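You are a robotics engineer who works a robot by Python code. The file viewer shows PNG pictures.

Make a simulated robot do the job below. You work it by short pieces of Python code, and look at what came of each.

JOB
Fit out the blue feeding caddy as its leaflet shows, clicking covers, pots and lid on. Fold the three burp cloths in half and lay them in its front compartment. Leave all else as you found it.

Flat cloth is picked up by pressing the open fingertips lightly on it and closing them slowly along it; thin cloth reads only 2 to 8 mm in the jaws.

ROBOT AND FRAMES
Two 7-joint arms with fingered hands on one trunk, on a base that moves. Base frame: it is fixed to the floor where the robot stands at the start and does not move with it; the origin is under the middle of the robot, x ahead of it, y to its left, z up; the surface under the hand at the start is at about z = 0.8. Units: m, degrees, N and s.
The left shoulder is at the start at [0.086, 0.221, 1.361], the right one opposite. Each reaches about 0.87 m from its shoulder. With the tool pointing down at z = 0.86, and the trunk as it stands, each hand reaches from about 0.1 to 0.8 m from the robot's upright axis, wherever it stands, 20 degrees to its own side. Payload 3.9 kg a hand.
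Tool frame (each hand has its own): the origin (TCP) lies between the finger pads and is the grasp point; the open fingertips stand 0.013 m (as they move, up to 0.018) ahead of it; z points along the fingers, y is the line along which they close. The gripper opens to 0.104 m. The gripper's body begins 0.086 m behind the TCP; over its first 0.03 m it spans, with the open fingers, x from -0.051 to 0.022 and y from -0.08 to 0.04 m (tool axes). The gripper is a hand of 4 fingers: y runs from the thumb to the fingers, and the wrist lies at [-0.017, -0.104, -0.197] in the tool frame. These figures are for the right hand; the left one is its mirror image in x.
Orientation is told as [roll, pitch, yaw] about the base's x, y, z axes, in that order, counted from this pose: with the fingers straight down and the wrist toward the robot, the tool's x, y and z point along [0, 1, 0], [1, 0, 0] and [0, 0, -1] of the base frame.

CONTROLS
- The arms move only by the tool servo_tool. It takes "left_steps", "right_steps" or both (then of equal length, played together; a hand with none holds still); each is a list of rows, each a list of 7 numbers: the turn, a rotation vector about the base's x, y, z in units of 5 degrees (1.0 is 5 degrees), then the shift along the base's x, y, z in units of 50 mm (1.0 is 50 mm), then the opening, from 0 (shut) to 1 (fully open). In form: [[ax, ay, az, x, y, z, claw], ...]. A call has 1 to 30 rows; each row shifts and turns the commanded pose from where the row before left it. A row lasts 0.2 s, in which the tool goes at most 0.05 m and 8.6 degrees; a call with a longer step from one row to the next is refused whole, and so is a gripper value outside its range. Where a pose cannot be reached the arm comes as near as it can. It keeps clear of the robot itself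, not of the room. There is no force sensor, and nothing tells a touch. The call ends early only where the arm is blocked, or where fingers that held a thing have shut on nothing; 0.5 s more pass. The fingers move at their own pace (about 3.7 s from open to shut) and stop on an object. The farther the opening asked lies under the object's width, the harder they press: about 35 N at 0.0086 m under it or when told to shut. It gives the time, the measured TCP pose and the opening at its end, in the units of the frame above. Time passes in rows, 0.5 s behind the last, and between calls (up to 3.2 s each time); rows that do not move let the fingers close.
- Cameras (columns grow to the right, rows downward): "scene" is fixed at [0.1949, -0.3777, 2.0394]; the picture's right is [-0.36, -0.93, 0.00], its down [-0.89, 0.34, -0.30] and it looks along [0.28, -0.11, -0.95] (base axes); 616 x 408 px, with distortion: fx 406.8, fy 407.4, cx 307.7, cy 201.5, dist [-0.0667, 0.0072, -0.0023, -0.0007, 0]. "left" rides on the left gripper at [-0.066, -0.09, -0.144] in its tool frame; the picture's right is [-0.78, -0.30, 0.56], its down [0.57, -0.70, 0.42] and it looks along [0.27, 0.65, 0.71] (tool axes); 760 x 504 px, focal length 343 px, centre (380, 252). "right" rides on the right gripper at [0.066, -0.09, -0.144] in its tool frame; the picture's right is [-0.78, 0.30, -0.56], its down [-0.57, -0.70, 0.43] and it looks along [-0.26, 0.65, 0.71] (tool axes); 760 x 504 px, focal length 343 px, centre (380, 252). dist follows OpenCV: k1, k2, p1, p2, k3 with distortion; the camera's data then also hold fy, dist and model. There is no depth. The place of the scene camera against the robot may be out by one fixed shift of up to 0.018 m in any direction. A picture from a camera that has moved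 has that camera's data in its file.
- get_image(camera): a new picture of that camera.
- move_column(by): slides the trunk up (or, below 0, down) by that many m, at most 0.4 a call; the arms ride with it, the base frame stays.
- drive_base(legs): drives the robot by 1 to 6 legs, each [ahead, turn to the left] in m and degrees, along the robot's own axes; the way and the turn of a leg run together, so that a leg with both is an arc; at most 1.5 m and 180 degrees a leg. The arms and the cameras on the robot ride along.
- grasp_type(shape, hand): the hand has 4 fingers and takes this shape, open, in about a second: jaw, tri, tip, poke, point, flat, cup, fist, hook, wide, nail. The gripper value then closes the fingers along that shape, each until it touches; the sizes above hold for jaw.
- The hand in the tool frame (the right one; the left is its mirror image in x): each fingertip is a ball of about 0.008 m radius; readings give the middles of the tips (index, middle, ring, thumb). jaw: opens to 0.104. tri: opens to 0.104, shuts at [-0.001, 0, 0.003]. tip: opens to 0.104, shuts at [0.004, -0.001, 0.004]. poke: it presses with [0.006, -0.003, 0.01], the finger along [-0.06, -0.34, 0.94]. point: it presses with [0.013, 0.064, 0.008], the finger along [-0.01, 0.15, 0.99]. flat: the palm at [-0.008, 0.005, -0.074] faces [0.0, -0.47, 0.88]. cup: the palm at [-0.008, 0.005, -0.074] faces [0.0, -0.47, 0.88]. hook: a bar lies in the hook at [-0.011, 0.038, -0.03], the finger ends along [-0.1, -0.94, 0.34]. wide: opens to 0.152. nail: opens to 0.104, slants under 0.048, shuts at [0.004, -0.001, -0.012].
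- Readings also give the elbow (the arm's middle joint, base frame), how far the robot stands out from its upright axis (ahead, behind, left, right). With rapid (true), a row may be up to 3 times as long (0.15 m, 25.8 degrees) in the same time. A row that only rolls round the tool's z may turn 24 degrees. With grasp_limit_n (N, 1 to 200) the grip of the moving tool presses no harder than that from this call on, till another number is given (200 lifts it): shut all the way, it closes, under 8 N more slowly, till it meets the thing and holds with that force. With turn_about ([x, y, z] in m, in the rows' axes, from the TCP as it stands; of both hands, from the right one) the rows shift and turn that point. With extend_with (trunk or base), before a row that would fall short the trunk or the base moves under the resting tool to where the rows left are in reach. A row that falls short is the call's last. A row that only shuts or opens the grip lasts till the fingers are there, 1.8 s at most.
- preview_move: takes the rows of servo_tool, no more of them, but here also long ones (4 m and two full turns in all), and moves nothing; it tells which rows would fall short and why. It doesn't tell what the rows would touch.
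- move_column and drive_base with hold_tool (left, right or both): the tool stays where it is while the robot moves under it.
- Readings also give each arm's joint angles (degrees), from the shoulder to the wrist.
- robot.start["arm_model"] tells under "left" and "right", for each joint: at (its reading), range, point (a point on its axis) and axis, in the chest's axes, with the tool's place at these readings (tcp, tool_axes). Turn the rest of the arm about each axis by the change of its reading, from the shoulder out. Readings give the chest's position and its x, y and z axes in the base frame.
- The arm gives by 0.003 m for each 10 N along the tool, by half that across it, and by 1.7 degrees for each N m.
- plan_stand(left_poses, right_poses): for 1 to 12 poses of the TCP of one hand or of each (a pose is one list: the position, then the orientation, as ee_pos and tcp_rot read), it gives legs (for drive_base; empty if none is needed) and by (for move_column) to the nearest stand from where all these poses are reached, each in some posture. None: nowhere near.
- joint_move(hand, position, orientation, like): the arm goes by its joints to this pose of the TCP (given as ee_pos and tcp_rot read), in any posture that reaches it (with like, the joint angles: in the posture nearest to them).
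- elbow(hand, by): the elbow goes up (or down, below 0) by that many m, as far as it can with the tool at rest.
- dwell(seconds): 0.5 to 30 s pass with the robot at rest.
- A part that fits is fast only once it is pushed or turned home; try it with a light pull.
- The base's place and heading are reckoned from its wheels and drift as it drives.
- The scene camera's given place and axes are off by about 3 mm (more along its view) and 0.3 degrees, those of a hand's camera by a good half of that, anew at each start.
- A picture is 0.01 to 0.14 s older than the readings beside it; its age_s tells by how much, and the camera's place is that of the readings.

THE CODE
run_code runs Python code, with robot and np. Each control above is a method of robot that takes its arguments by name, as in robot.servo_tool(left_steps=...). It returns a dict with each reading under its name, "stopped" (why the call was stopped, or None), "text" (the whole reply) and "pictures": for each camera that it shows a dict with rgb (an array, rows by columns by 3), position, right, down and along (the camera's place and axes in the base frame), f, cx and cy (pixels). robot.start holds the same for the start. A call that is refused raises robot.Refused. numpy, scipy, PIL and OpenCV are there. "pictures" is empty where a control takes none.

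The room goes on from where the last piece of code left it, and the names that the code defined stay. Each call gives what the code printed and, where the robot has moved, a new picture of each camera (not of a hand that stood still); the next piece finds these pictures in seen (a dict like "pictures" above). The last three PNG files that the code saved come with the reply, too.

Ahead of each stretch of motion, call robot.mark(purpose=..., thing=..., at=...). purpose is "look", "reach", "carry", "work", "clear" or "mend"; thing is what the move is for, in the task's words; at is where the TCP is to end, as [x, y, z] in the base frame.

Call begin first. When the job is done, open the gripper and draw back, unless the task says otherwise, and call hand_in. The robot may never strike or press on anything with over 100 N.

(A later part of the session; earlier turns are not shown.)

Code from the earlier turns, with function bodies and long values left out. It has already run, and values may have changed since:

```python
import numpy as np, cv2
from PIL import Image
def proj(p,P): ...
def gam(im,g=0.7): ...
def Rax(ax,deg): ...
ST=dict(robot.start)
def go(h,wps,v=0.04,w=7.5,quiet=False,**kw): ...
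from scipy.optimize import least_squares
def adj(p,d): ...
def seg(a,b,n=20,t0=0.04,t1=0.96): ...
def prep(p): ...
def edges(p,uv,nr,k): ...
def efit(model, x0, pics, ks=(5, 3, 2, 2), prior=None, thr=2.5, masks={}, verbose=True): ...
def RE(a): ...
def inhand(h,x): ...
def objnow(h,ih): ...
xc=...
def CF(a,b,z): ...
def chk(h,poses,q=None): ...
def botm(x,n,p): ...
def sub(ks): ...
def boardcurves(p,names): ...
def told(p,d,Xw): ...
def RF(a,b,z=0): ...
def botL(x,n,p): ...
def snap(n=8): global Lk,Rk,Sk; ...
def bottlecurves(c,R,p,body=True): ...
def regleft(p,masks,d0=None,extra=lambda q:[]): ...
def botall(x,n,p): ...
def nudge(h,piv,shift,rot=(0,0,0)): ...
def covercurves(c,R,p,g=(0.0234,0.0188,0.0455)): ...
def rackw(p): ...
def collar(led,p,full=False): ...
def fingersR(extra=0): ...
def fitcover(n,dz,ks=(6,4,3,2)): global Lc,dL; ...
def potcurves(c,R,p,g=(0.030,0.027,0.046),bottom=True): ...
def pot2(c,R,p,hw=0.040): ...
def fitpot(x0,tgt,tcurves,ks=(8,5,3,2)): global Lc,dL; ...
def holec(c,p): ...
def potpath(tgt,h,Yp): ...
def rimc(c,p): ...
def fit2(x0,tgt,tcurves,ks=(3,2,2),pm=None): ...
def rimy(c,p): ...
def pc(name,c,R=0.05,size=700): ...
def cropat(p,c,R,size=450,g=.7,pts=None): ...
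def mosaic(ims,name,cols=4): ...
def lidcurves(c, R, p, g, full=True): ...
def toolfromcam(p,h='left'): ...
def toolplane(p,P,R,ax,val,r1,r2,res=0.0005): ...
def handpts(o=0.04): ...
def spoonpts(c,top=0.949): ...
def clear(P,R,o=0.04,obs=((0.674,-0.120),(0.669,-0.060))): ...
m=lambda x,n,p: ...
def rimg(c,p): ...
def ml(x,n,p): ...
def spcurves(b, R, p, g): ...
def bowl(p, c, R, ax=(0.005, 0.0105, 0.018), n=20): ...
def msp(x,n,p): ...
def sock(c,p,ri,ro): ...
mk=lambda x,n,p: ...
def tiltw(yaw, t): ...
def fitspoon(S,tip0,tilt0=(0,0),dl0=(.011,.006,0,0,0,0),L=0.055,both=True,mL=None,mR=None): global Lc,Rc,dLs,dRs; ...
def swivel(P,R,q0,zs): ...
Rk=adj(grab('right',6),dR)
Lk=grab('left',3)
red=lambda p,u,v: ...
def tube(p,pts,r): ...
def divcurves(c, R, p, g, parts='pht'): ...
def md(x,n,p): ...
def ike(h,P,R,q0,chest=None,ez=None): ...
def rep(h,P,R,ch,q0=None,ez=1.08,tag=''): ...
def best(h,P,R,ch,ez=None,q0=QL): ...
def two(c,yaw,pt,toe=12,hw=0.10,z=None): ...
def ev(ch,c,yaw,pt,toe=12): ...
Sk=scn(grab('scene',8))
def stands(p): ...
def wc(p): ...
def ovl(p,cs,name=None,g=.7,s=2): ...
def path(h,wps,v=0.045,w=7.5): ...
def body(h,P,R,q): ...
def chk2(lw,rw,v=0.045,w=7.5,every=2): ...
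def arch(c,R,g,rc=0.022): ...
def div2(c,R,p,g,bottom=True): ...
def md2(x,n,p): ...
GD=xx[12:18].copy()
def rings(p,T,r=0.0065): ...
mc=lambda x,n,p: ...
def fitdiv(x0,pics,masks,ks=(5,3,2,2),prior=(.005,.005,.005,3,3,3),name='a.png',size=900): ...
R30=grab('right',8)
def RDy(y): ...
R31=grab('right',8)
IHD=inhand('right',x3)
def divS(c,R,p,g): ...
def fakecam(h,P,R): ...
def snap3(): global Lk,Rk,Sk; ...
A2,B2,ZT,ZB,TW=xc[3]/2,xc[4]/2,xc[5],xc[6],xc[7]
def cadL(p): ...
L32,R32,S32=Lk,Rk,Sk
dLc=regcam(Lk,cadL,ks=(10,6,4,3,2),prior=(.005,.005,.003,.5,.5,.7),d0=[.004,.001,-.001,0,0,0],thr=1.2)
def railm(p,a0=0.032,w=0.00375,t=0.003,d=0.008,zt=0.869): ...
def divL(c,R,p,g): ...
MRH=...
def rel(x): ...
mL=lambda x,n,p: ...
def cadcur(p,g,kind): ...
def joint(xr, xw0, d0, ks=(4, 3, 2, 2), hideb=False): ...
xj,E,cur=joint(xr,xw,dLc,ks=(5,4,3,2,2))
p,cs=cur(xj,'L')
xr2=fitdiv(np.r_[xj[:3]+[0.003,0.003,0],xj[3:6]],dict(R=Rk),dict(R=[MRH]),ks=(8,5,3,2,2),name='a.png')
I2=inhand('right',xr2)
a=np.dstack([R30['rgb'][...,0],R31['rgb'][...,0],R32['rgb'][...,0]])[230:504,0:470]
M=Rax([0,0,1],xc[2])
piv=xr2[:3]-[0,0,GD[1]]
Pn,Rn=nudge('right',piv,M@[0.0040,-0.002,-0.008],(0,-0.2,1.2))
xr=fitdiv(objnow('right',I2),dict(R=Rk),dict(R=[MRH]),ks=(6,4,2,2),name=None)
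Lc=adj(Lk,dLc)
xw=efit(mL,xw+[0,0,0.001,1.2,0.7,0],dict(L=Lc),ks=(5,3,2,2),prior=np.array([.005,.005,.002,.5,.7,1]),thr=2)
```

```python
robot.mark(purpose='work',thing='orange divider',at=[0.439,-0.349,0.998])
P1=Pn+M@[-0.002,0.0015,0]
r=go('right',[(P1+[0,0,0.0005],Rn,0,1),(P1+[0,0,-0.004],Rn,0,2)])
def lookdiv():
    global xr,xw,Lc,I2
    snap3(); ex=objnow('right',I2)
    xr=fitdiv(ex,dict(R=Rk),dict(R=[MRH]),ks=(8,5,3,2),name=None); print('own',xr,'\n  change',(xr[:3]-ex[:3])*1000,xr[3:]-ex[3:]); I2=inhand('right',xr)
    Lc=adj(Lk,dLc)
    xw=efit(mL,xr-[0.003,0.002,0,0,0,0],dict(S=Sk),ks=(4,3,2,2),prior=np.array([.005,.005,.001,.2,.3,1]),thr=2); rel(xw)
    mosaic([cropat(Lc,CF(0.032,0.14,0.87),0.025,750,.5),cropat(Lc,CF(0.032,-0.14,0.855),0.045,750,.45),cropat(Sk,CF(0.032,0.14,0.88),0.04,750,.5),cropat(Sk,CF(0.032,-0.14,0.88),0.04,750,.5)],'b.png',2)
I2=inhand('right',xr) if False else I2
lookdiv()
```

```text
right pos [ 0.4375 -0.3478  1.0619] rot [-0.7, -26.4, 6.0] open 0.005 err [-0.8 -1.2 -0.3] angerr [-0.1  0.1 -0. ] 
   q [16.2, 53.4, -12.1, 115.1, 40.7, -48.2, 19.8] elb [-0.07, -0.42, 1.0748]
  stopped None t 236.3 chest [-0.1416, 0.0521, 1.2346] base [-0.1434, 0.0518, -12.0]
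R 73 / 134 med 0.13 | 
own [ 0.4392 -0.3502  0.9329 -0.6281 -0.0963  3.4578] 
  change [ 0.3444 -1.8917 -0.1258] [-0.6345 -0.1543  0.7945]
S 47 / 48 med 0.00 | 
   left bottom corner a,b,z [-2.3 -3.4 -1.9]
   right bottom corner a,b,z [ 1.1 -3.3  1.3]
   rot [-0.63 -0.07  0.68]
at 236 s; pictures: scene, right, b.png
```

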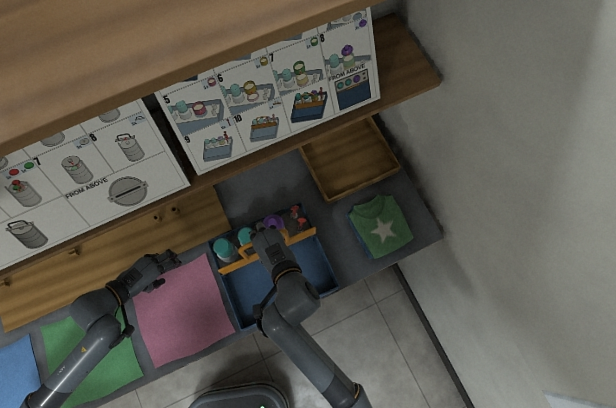

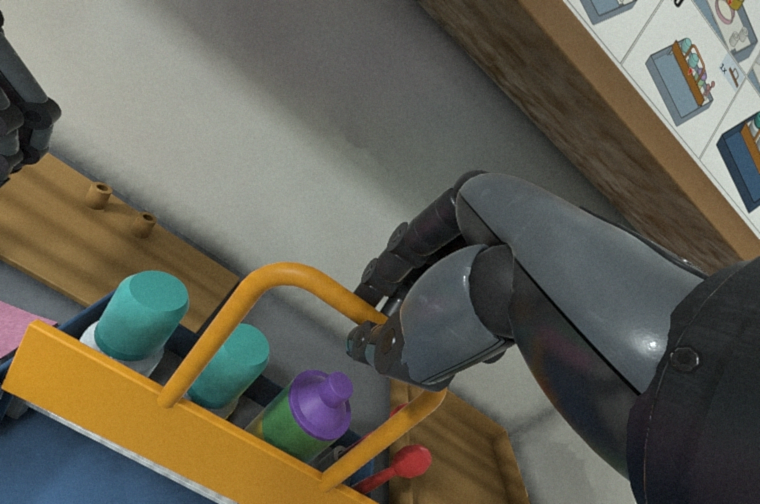

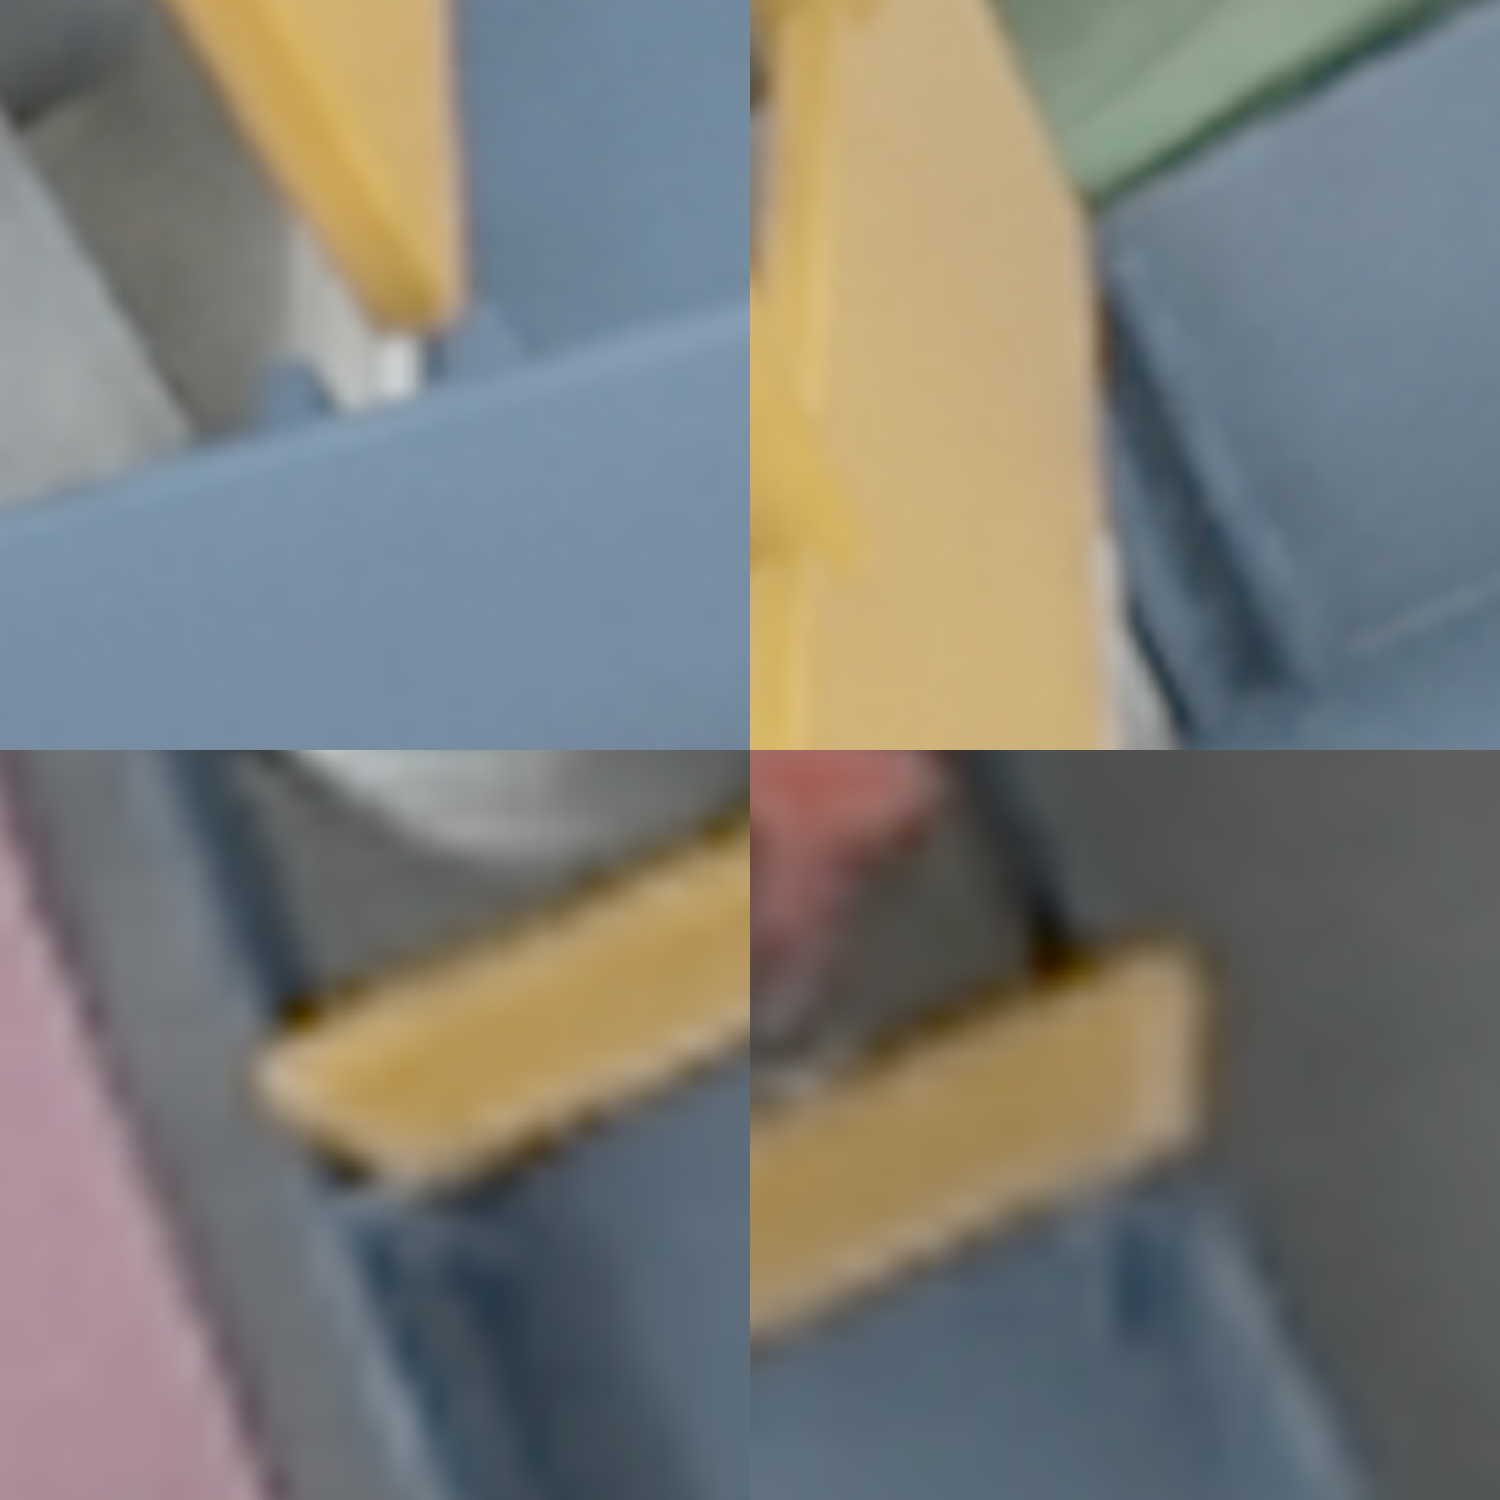

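```python
P2,Rn=nudge('right',xr[:3],M@[0.001,0.004,0],(0,0,-0.35))
r=go('right',[(P2,Rn,0,2)])
lookdiv()
```

```text
right pos [ 0.4387 -0.3434  1.0626] rot [-0.7, -26.4, 5.9] open 0.0048 err [-0.4 -0.9  0.4] angerr [-0.1  0.1  0.2] 
   q [16.6, 53.0, -12.5, 115.3, 39.9, -48.7, 20.4] elb [-0.068, -0.4181, 1.0741]
  stopped None t 237.2 chest [-0.1415, 0.052, 1.2346] base [-0.1434, 0.0518, -12.0]
R 81 / 134 med 0.25 | 
own [ 0.4401 -0.3441  0.9338 -0.4106 -0.1489  3.3102] 
  change [-0.2767  1.6601  0.1752] [ 0.2175 -0.0526 -0.0476]
S 48 / 48 med 0.01 | 
   left bottom corner a,b,z [-1.6  3.2 -0.4]
   right bottom corner a,b,z [1.8 3.2 1.7]
   rot [-0.41 -0.1   0.68]
at 237 s; pictures: scene, right, b.png
```

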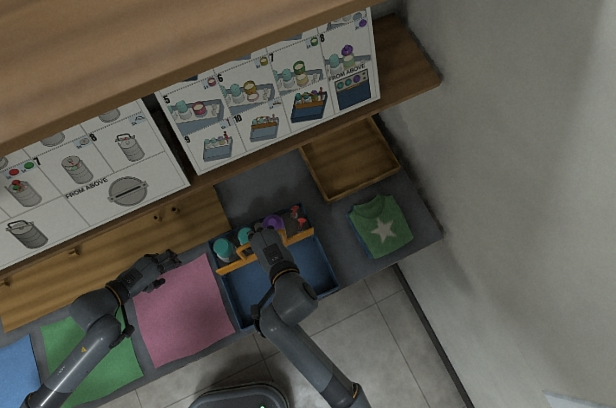

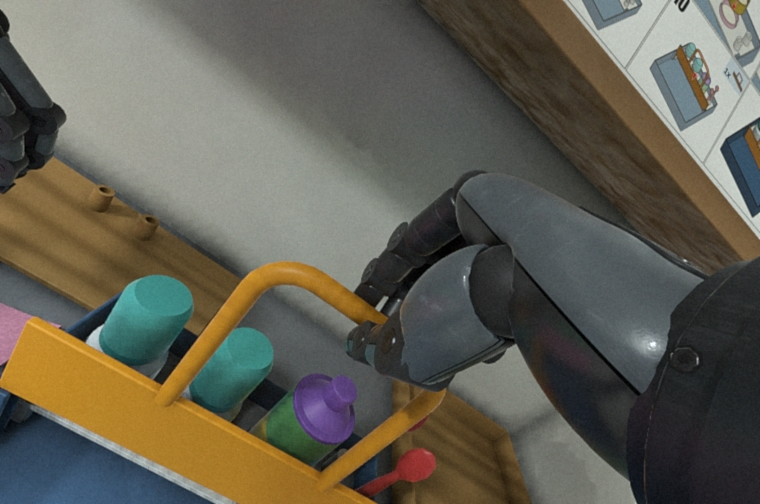

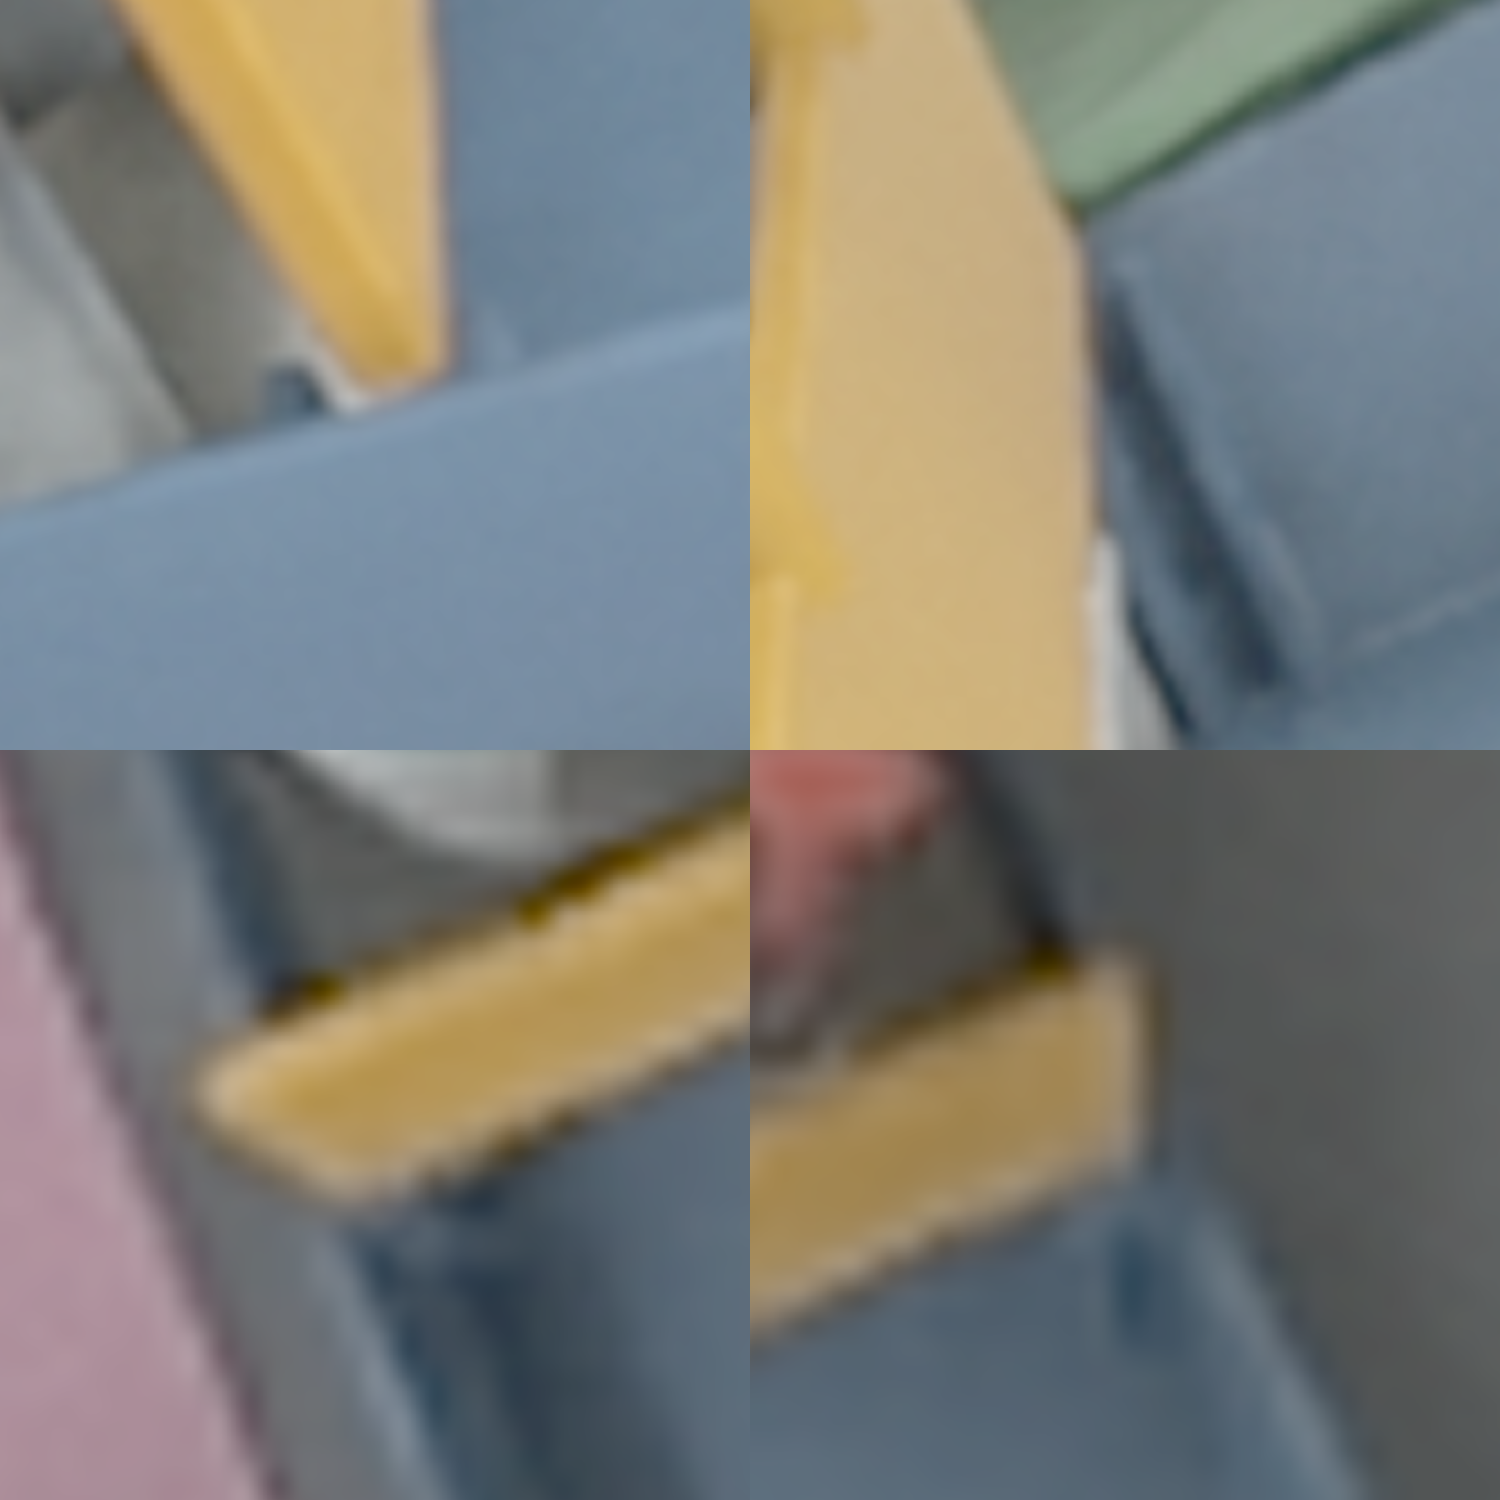

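```python
P2,Rn=nudge('right',xr[:3],M@[-0.0002,-0.003,0],(0,0,-0.9))
r=go('right',[(P2,Rn,0,2)])
lookdiv()
```

```text
right pos [ 0.4383 -0.3463  1.0617] rot [-0.6, -26.4, 4.9] open 0.0048 err [-0.8 -0.8 -0.5] angerr [-0.   0.1  0.2] 
   q [16.4, 52.7, -12.4, 115.2, 38.7, -49.0, 21.3] elb [-0.068, -0.417, 1.0721]
  stopped None t 237.9 chest [-0.1415, 0.0521, 1.2346] base [-0.1434, 0.0518, -12.0]
R 83 / 134 med 0.26 | 
own [ 0.4395 -0.3461  0.9332 -0.0515 -0.0175  2.3383] 
  change [-0.2024  0.7142  0.3019] [ 0.2696  0.1274 -0.0162]
S 48 / 48 med 0.01 | 
   left bottom corner a,b,z [-0.1  1.5 -0.1]
   right bottom corner a,b,z [-1.   1.5  0.2]
   rot [-0.05  0.02 -0.18]
at 238 s; pictures: scene, right, b.png
```

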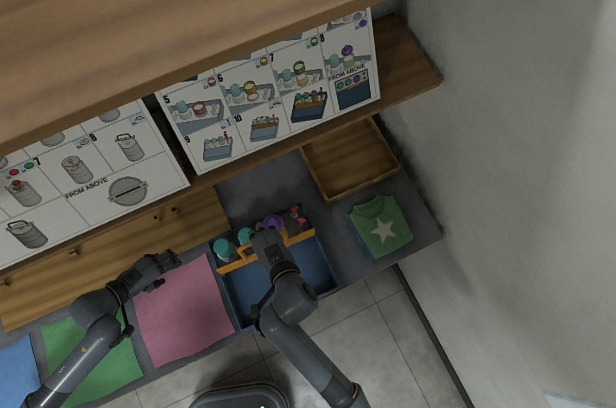

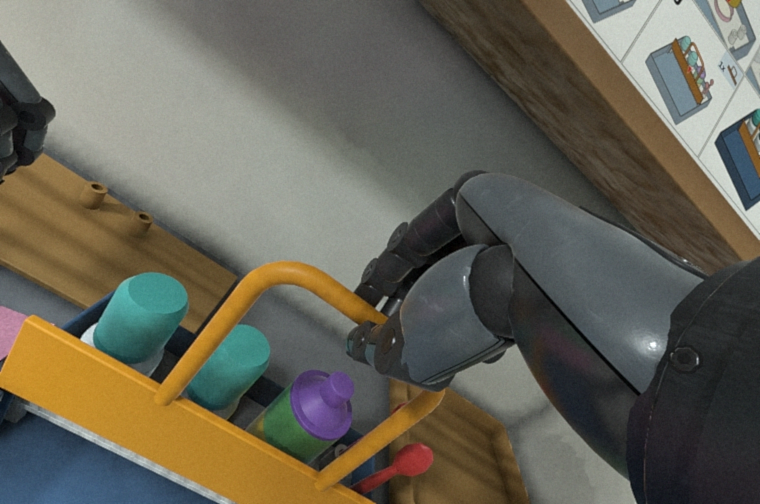

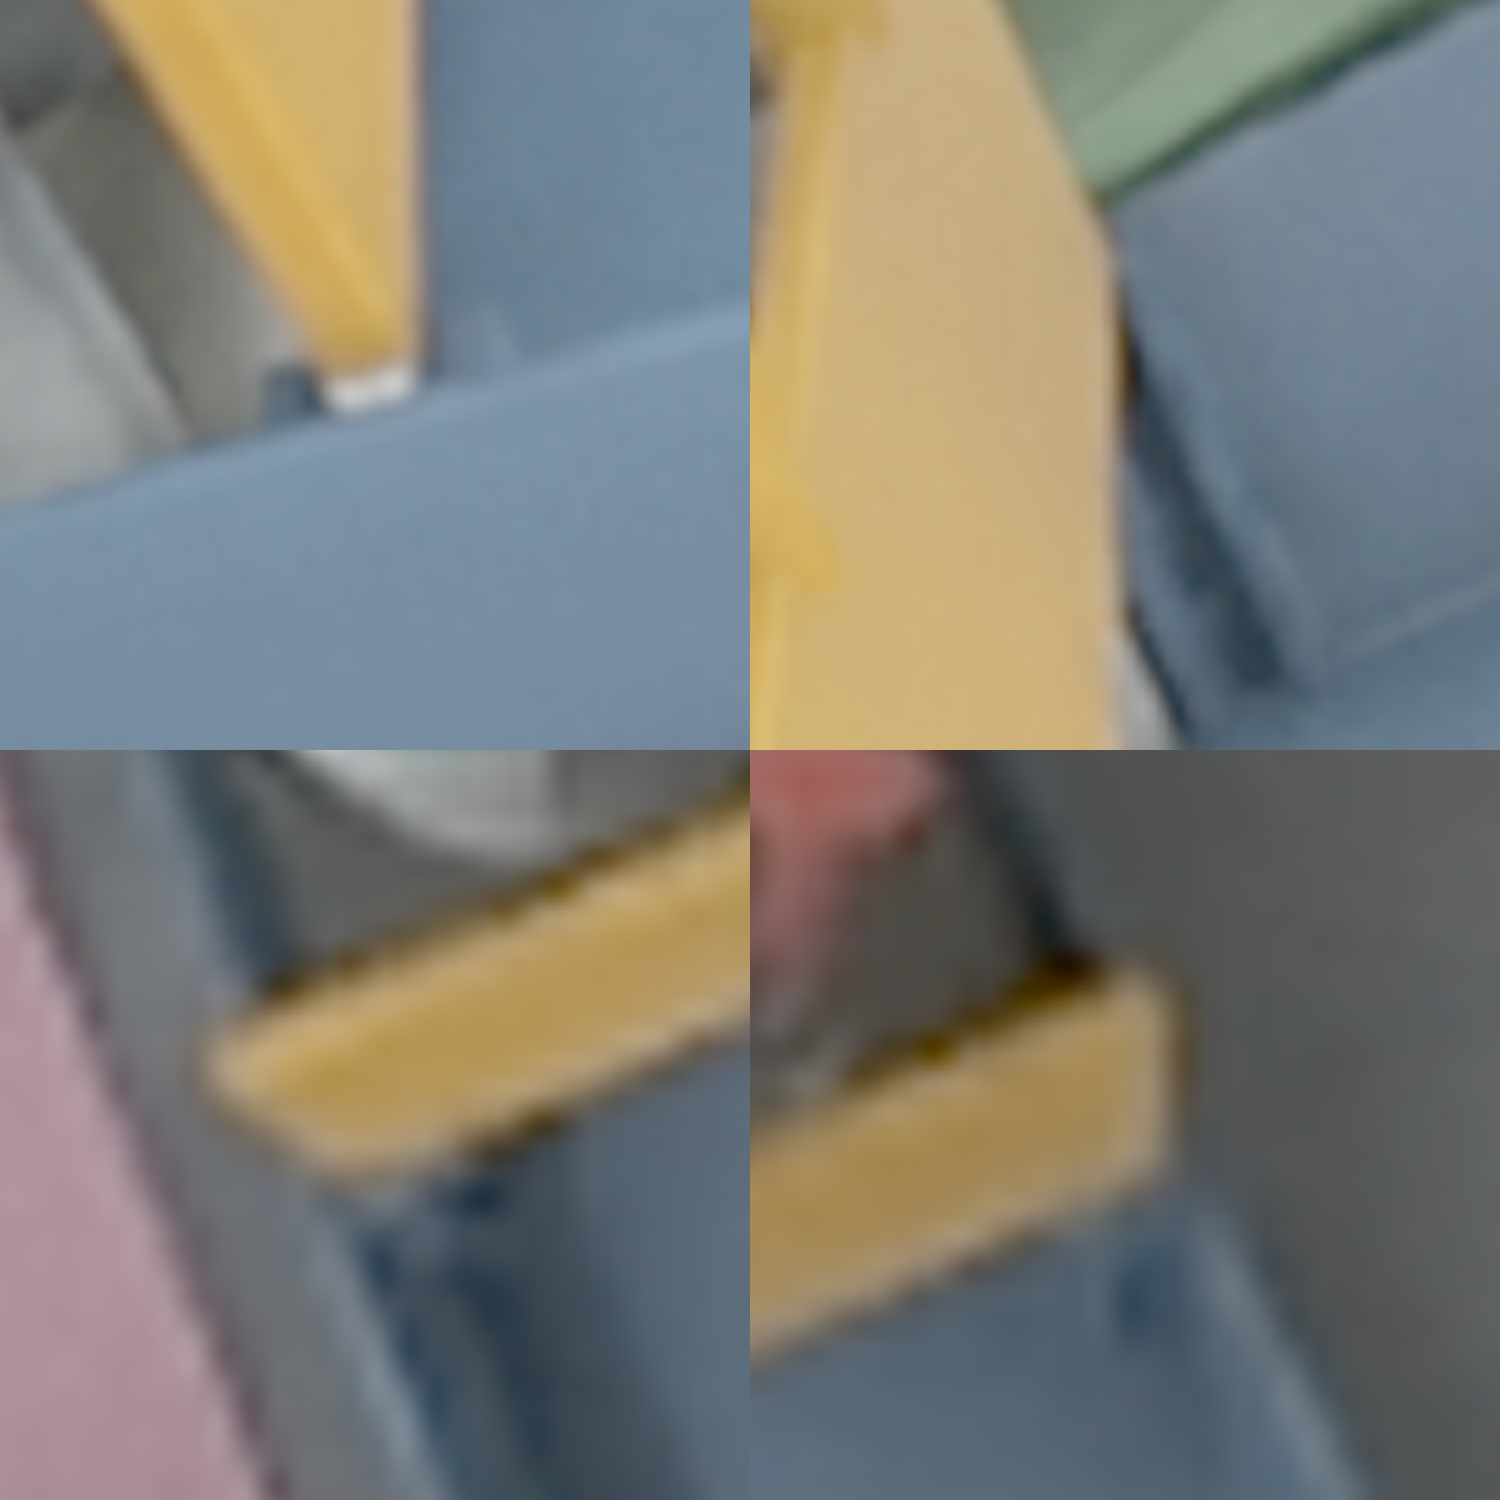

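```python
P3,Rn=nudge('right',xr[:3],M@[0.0005,-0.002,0],(0,0,0.1))
r=go('right',[(P3,Rn,0,1),(P3-[0,0,0.001],Rn,0,1),(P3-[0,0,0.007],Rn,0,3)])
lookdiv()
```

```text
right pos [ 0.4389 -0.349   1.0545] rot [-0.7, -26.4, 4.9] open 0.0048 err [-0.8 -1.5 -0.7] angerr [-0.1  0.1  0. ] 
   q [15.8, 52.4, -12.6, 114.6, 38.5, -48.0, 20.8] elb [-0.07, -0.4161, 1.0701]
  stopped None t 239.2 chest [-0.1415, 0.052, 1.2346] base [-0.1434, 0.0518, -12.0]
R 83 / 134 med 0.24 | 
own [ 0.4406 -0.3481  0.9256  0.578  -0.1961  2.6715] 
  change [ 0.4745  0.8686 -0.3825] [ 0.719  -0.1746  0.3776]
S 47 / 48 med 0.00 | 
   left bottom corner a,b,z [ 0.7 -0.1 -6. ]
   right bottom corner a,b,z [ 0.6 -0.1 -9. ]
   rot [ 0.59 -0.13 -0.02]
at 239 s; pictures: scene, right, b.png
```

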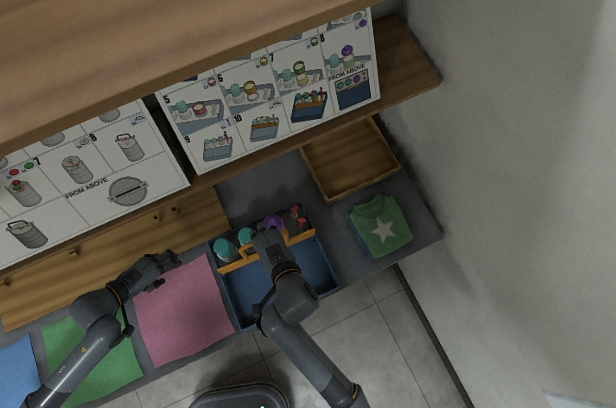

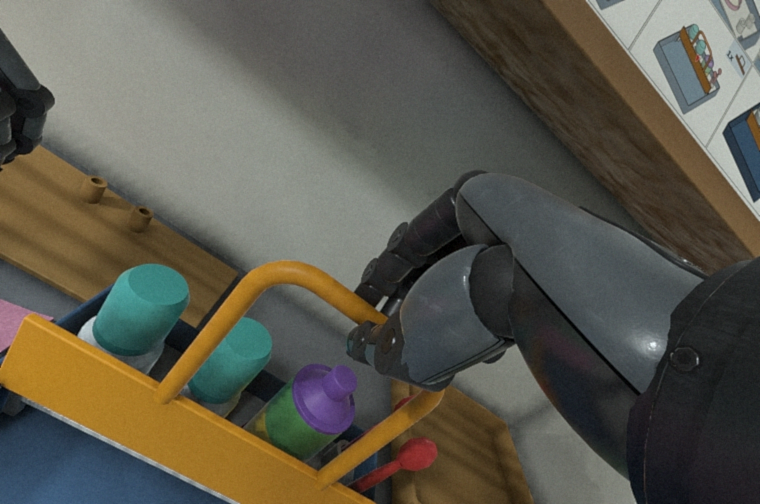

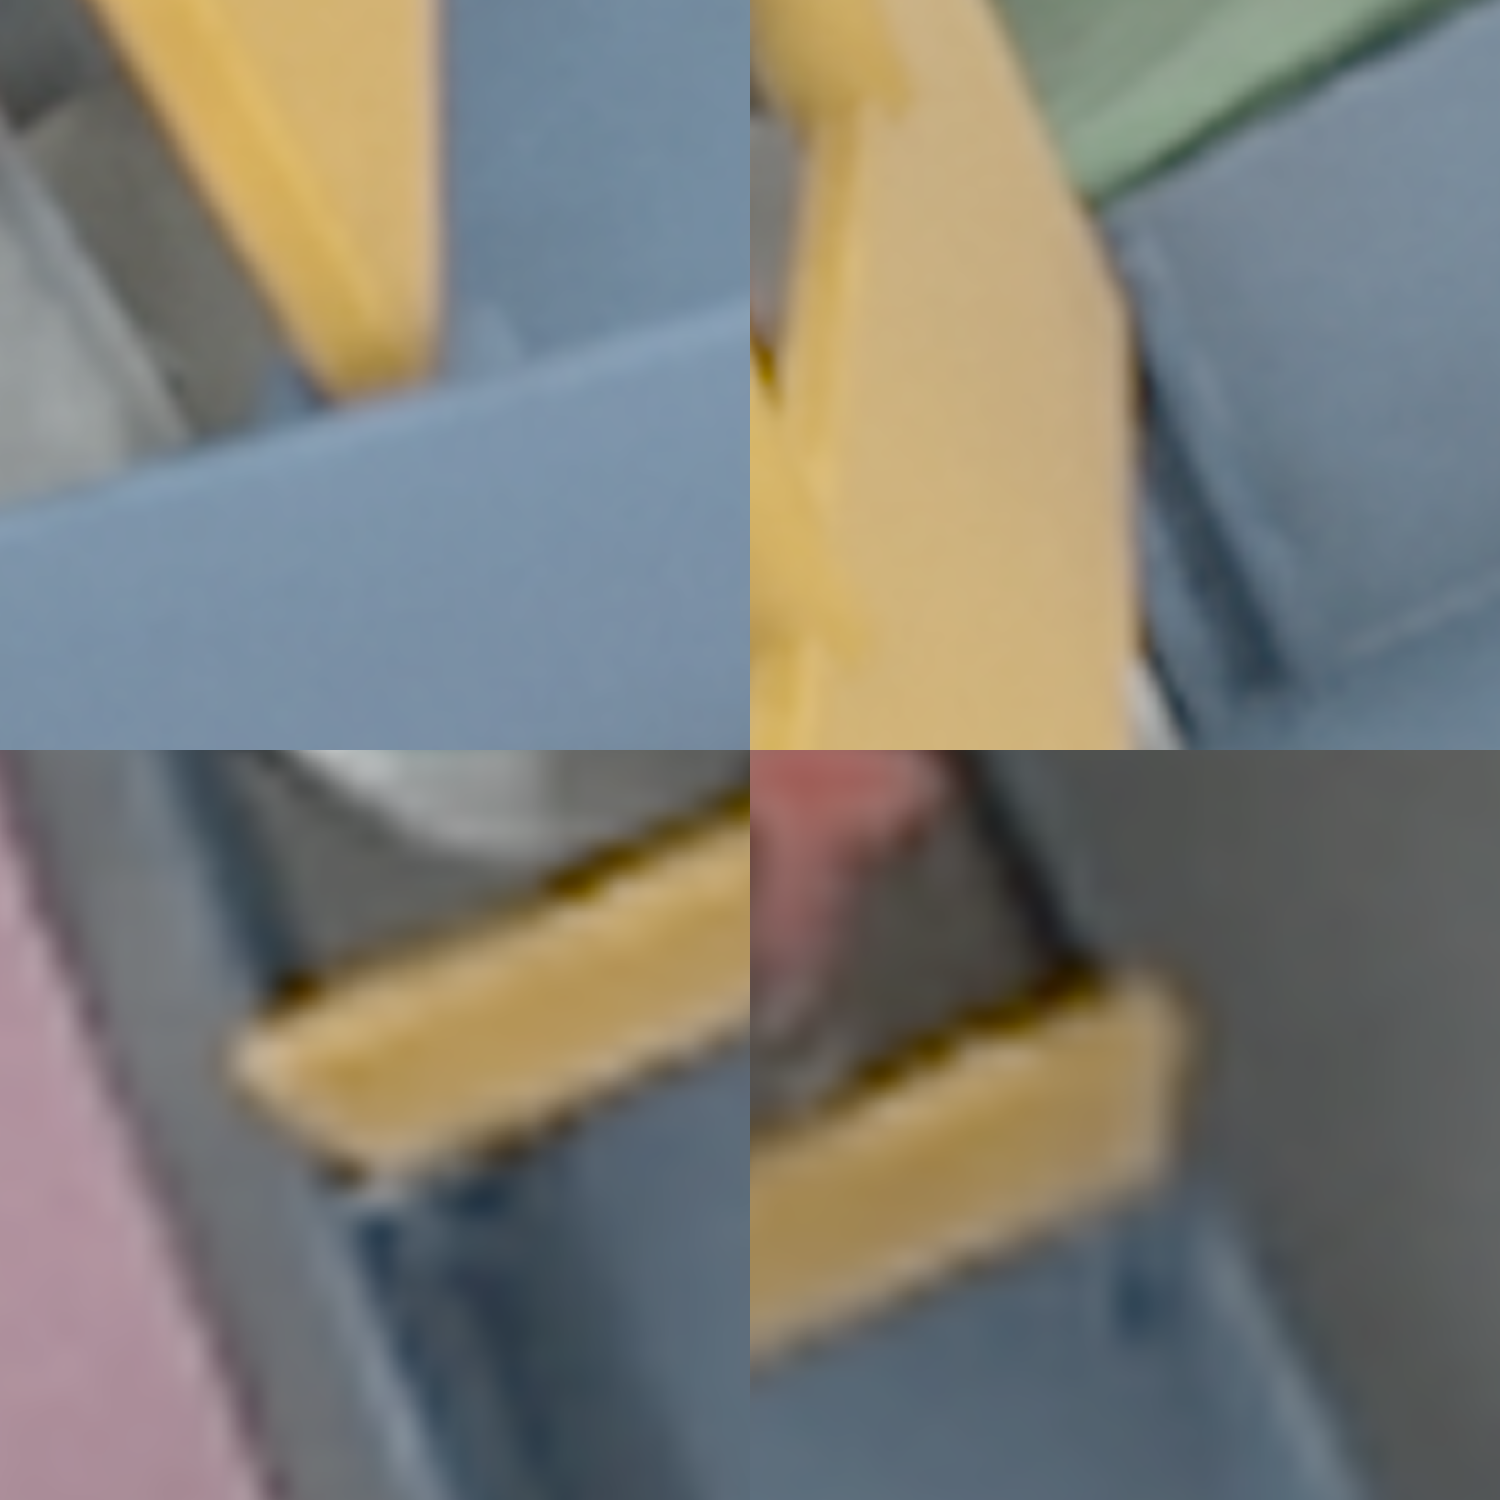

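```python
P4,Rn=nudge('right',xr[:3]-[0,0,GD[1]],M@[-0.0002,0.0008,0],(-0.9,0,0))
r=go('right',[(P4-[0,0,0.008],Rn,0,2),(P4-[0,0,0.048],Rn,0,4)])
lookdiv()
```

```text
right pos [ 0.4388 -0.3454  1.0062] rot [-1.4, -26.6, 5.3] open 0.0048 err [-0.7 -1.7 -1. ] angerr [ 0.2 -0.1  0.1] 
   q [12.6, 48.8, -15.4, 112.0, 32.8, -42.9, 20.0] elb [-0.08, -0.403, 1.0511]
  stopped None t 240.8 chest [-0.1415, 0.0519, 1.2346] base [-0.1434, 0.0518, -12.0]
R 82 / 134 med 0.28 | 
own [ 0.4407 -0.3465  0.8765 -0.2045  0.4418  2.6115] 
  change [-0.3867 -0.5868 -0.7988] [-0.1649  0.8638 -0.1511]
S 44 / 48 med 0.00 | 
   left bottom corner a,b,z [  0.6  -2.1 -57.4]
   right bottom corner a,b,z [ -0.2  -2.1 -56.2]
   rot [-0.22  0.43 -0.17]
at 241 s; pictures: scene, right, b.png
```

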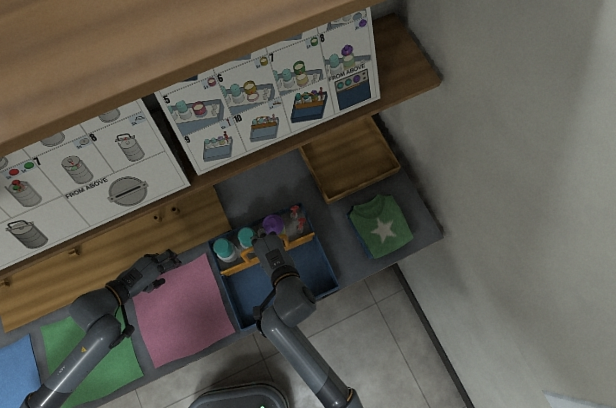

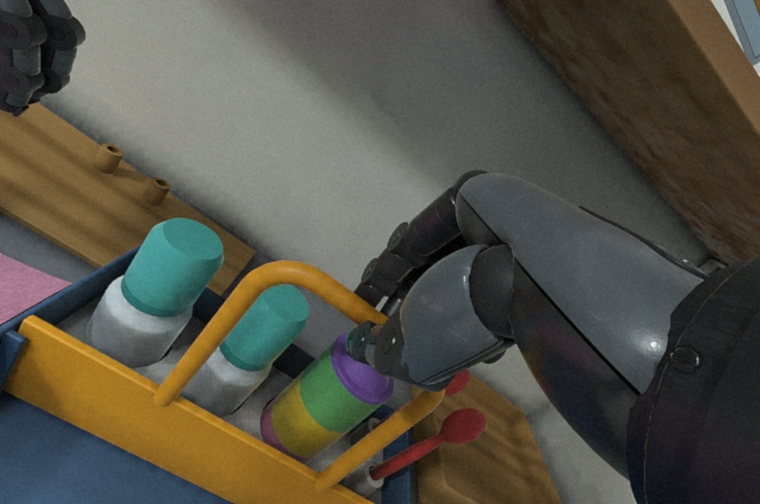

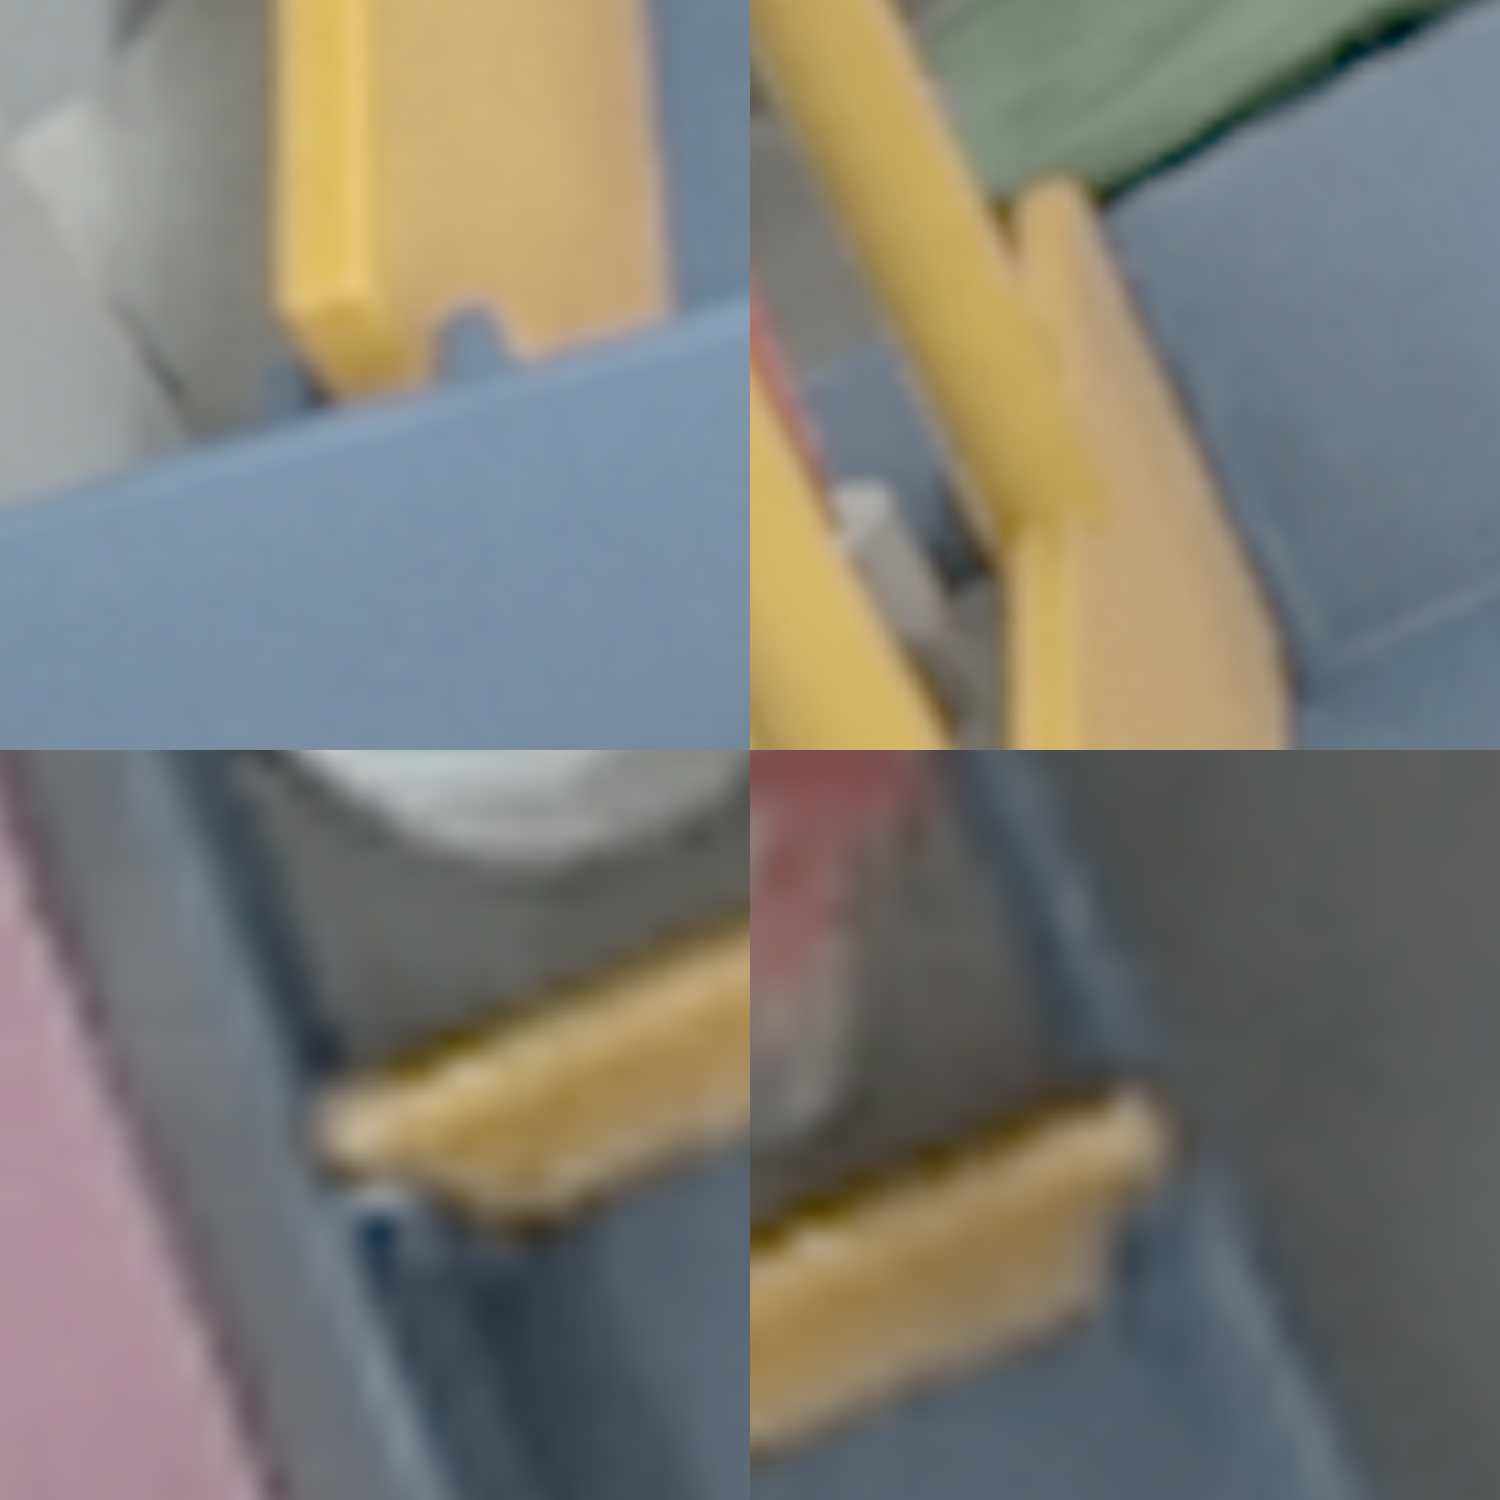

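```python
P5=P4+[0,0.0005,-0.0585]
r=go('right',[(P5+[0,0,0.003],Rn,0,1),(P5,Rn,0,2)])
lookdiv()
Image.fromarray(cv2.resize(gam(Rk['rgb'],.55)[290:504,0:330],None,fx=4,fy=4,interpolation=cv2.INTER_CUBIC)).save('c.png')
print(ST['right_fingertips'])
```

```text
right pos [ 0.4389 -0.3443  0.9985] rot [-1.4, -26.7, 5.3] open 0.005 err [-0.6 -1.1  1.8] angerr [ 0.2 -0.2  0.1] 
   q [12.1, 48.2, -15.8, 111.4, 32.0, -42.0, 19.7] elb [-0.081, -0.3999, 1.047]
  stopped None t 241.6 chest [-0.1419, 0.0523, 1.2347] base [-0.1434, 0.0518, -12.0]
R 78 / 134 med 0.25 | 
own [ 0.4407 -0.3447  0.8698  0.4171 -0.2523  2.9583] 
  change [-0.3325  0.6859  1.0011] [ 0.6169 -0.5942  0.3469]
S 45 / 48 med 0.00 | 
   left bottom corner a,b,z [  1.1   3.4 -62.3]
   right bottom corner a,b,z [  1.    3.4 -64.4]
   rot [ 0.42 -0.26 -0.03]
[[0.007, 0.0105, 0.0041], [-0.0115, 0.0105, 0.0032], [-0.0301, -0.0041, -0.0648], [0.0, -0.0119, 0.0032]]
at 242 s; pictures: scene, right, b.png, c.png
```

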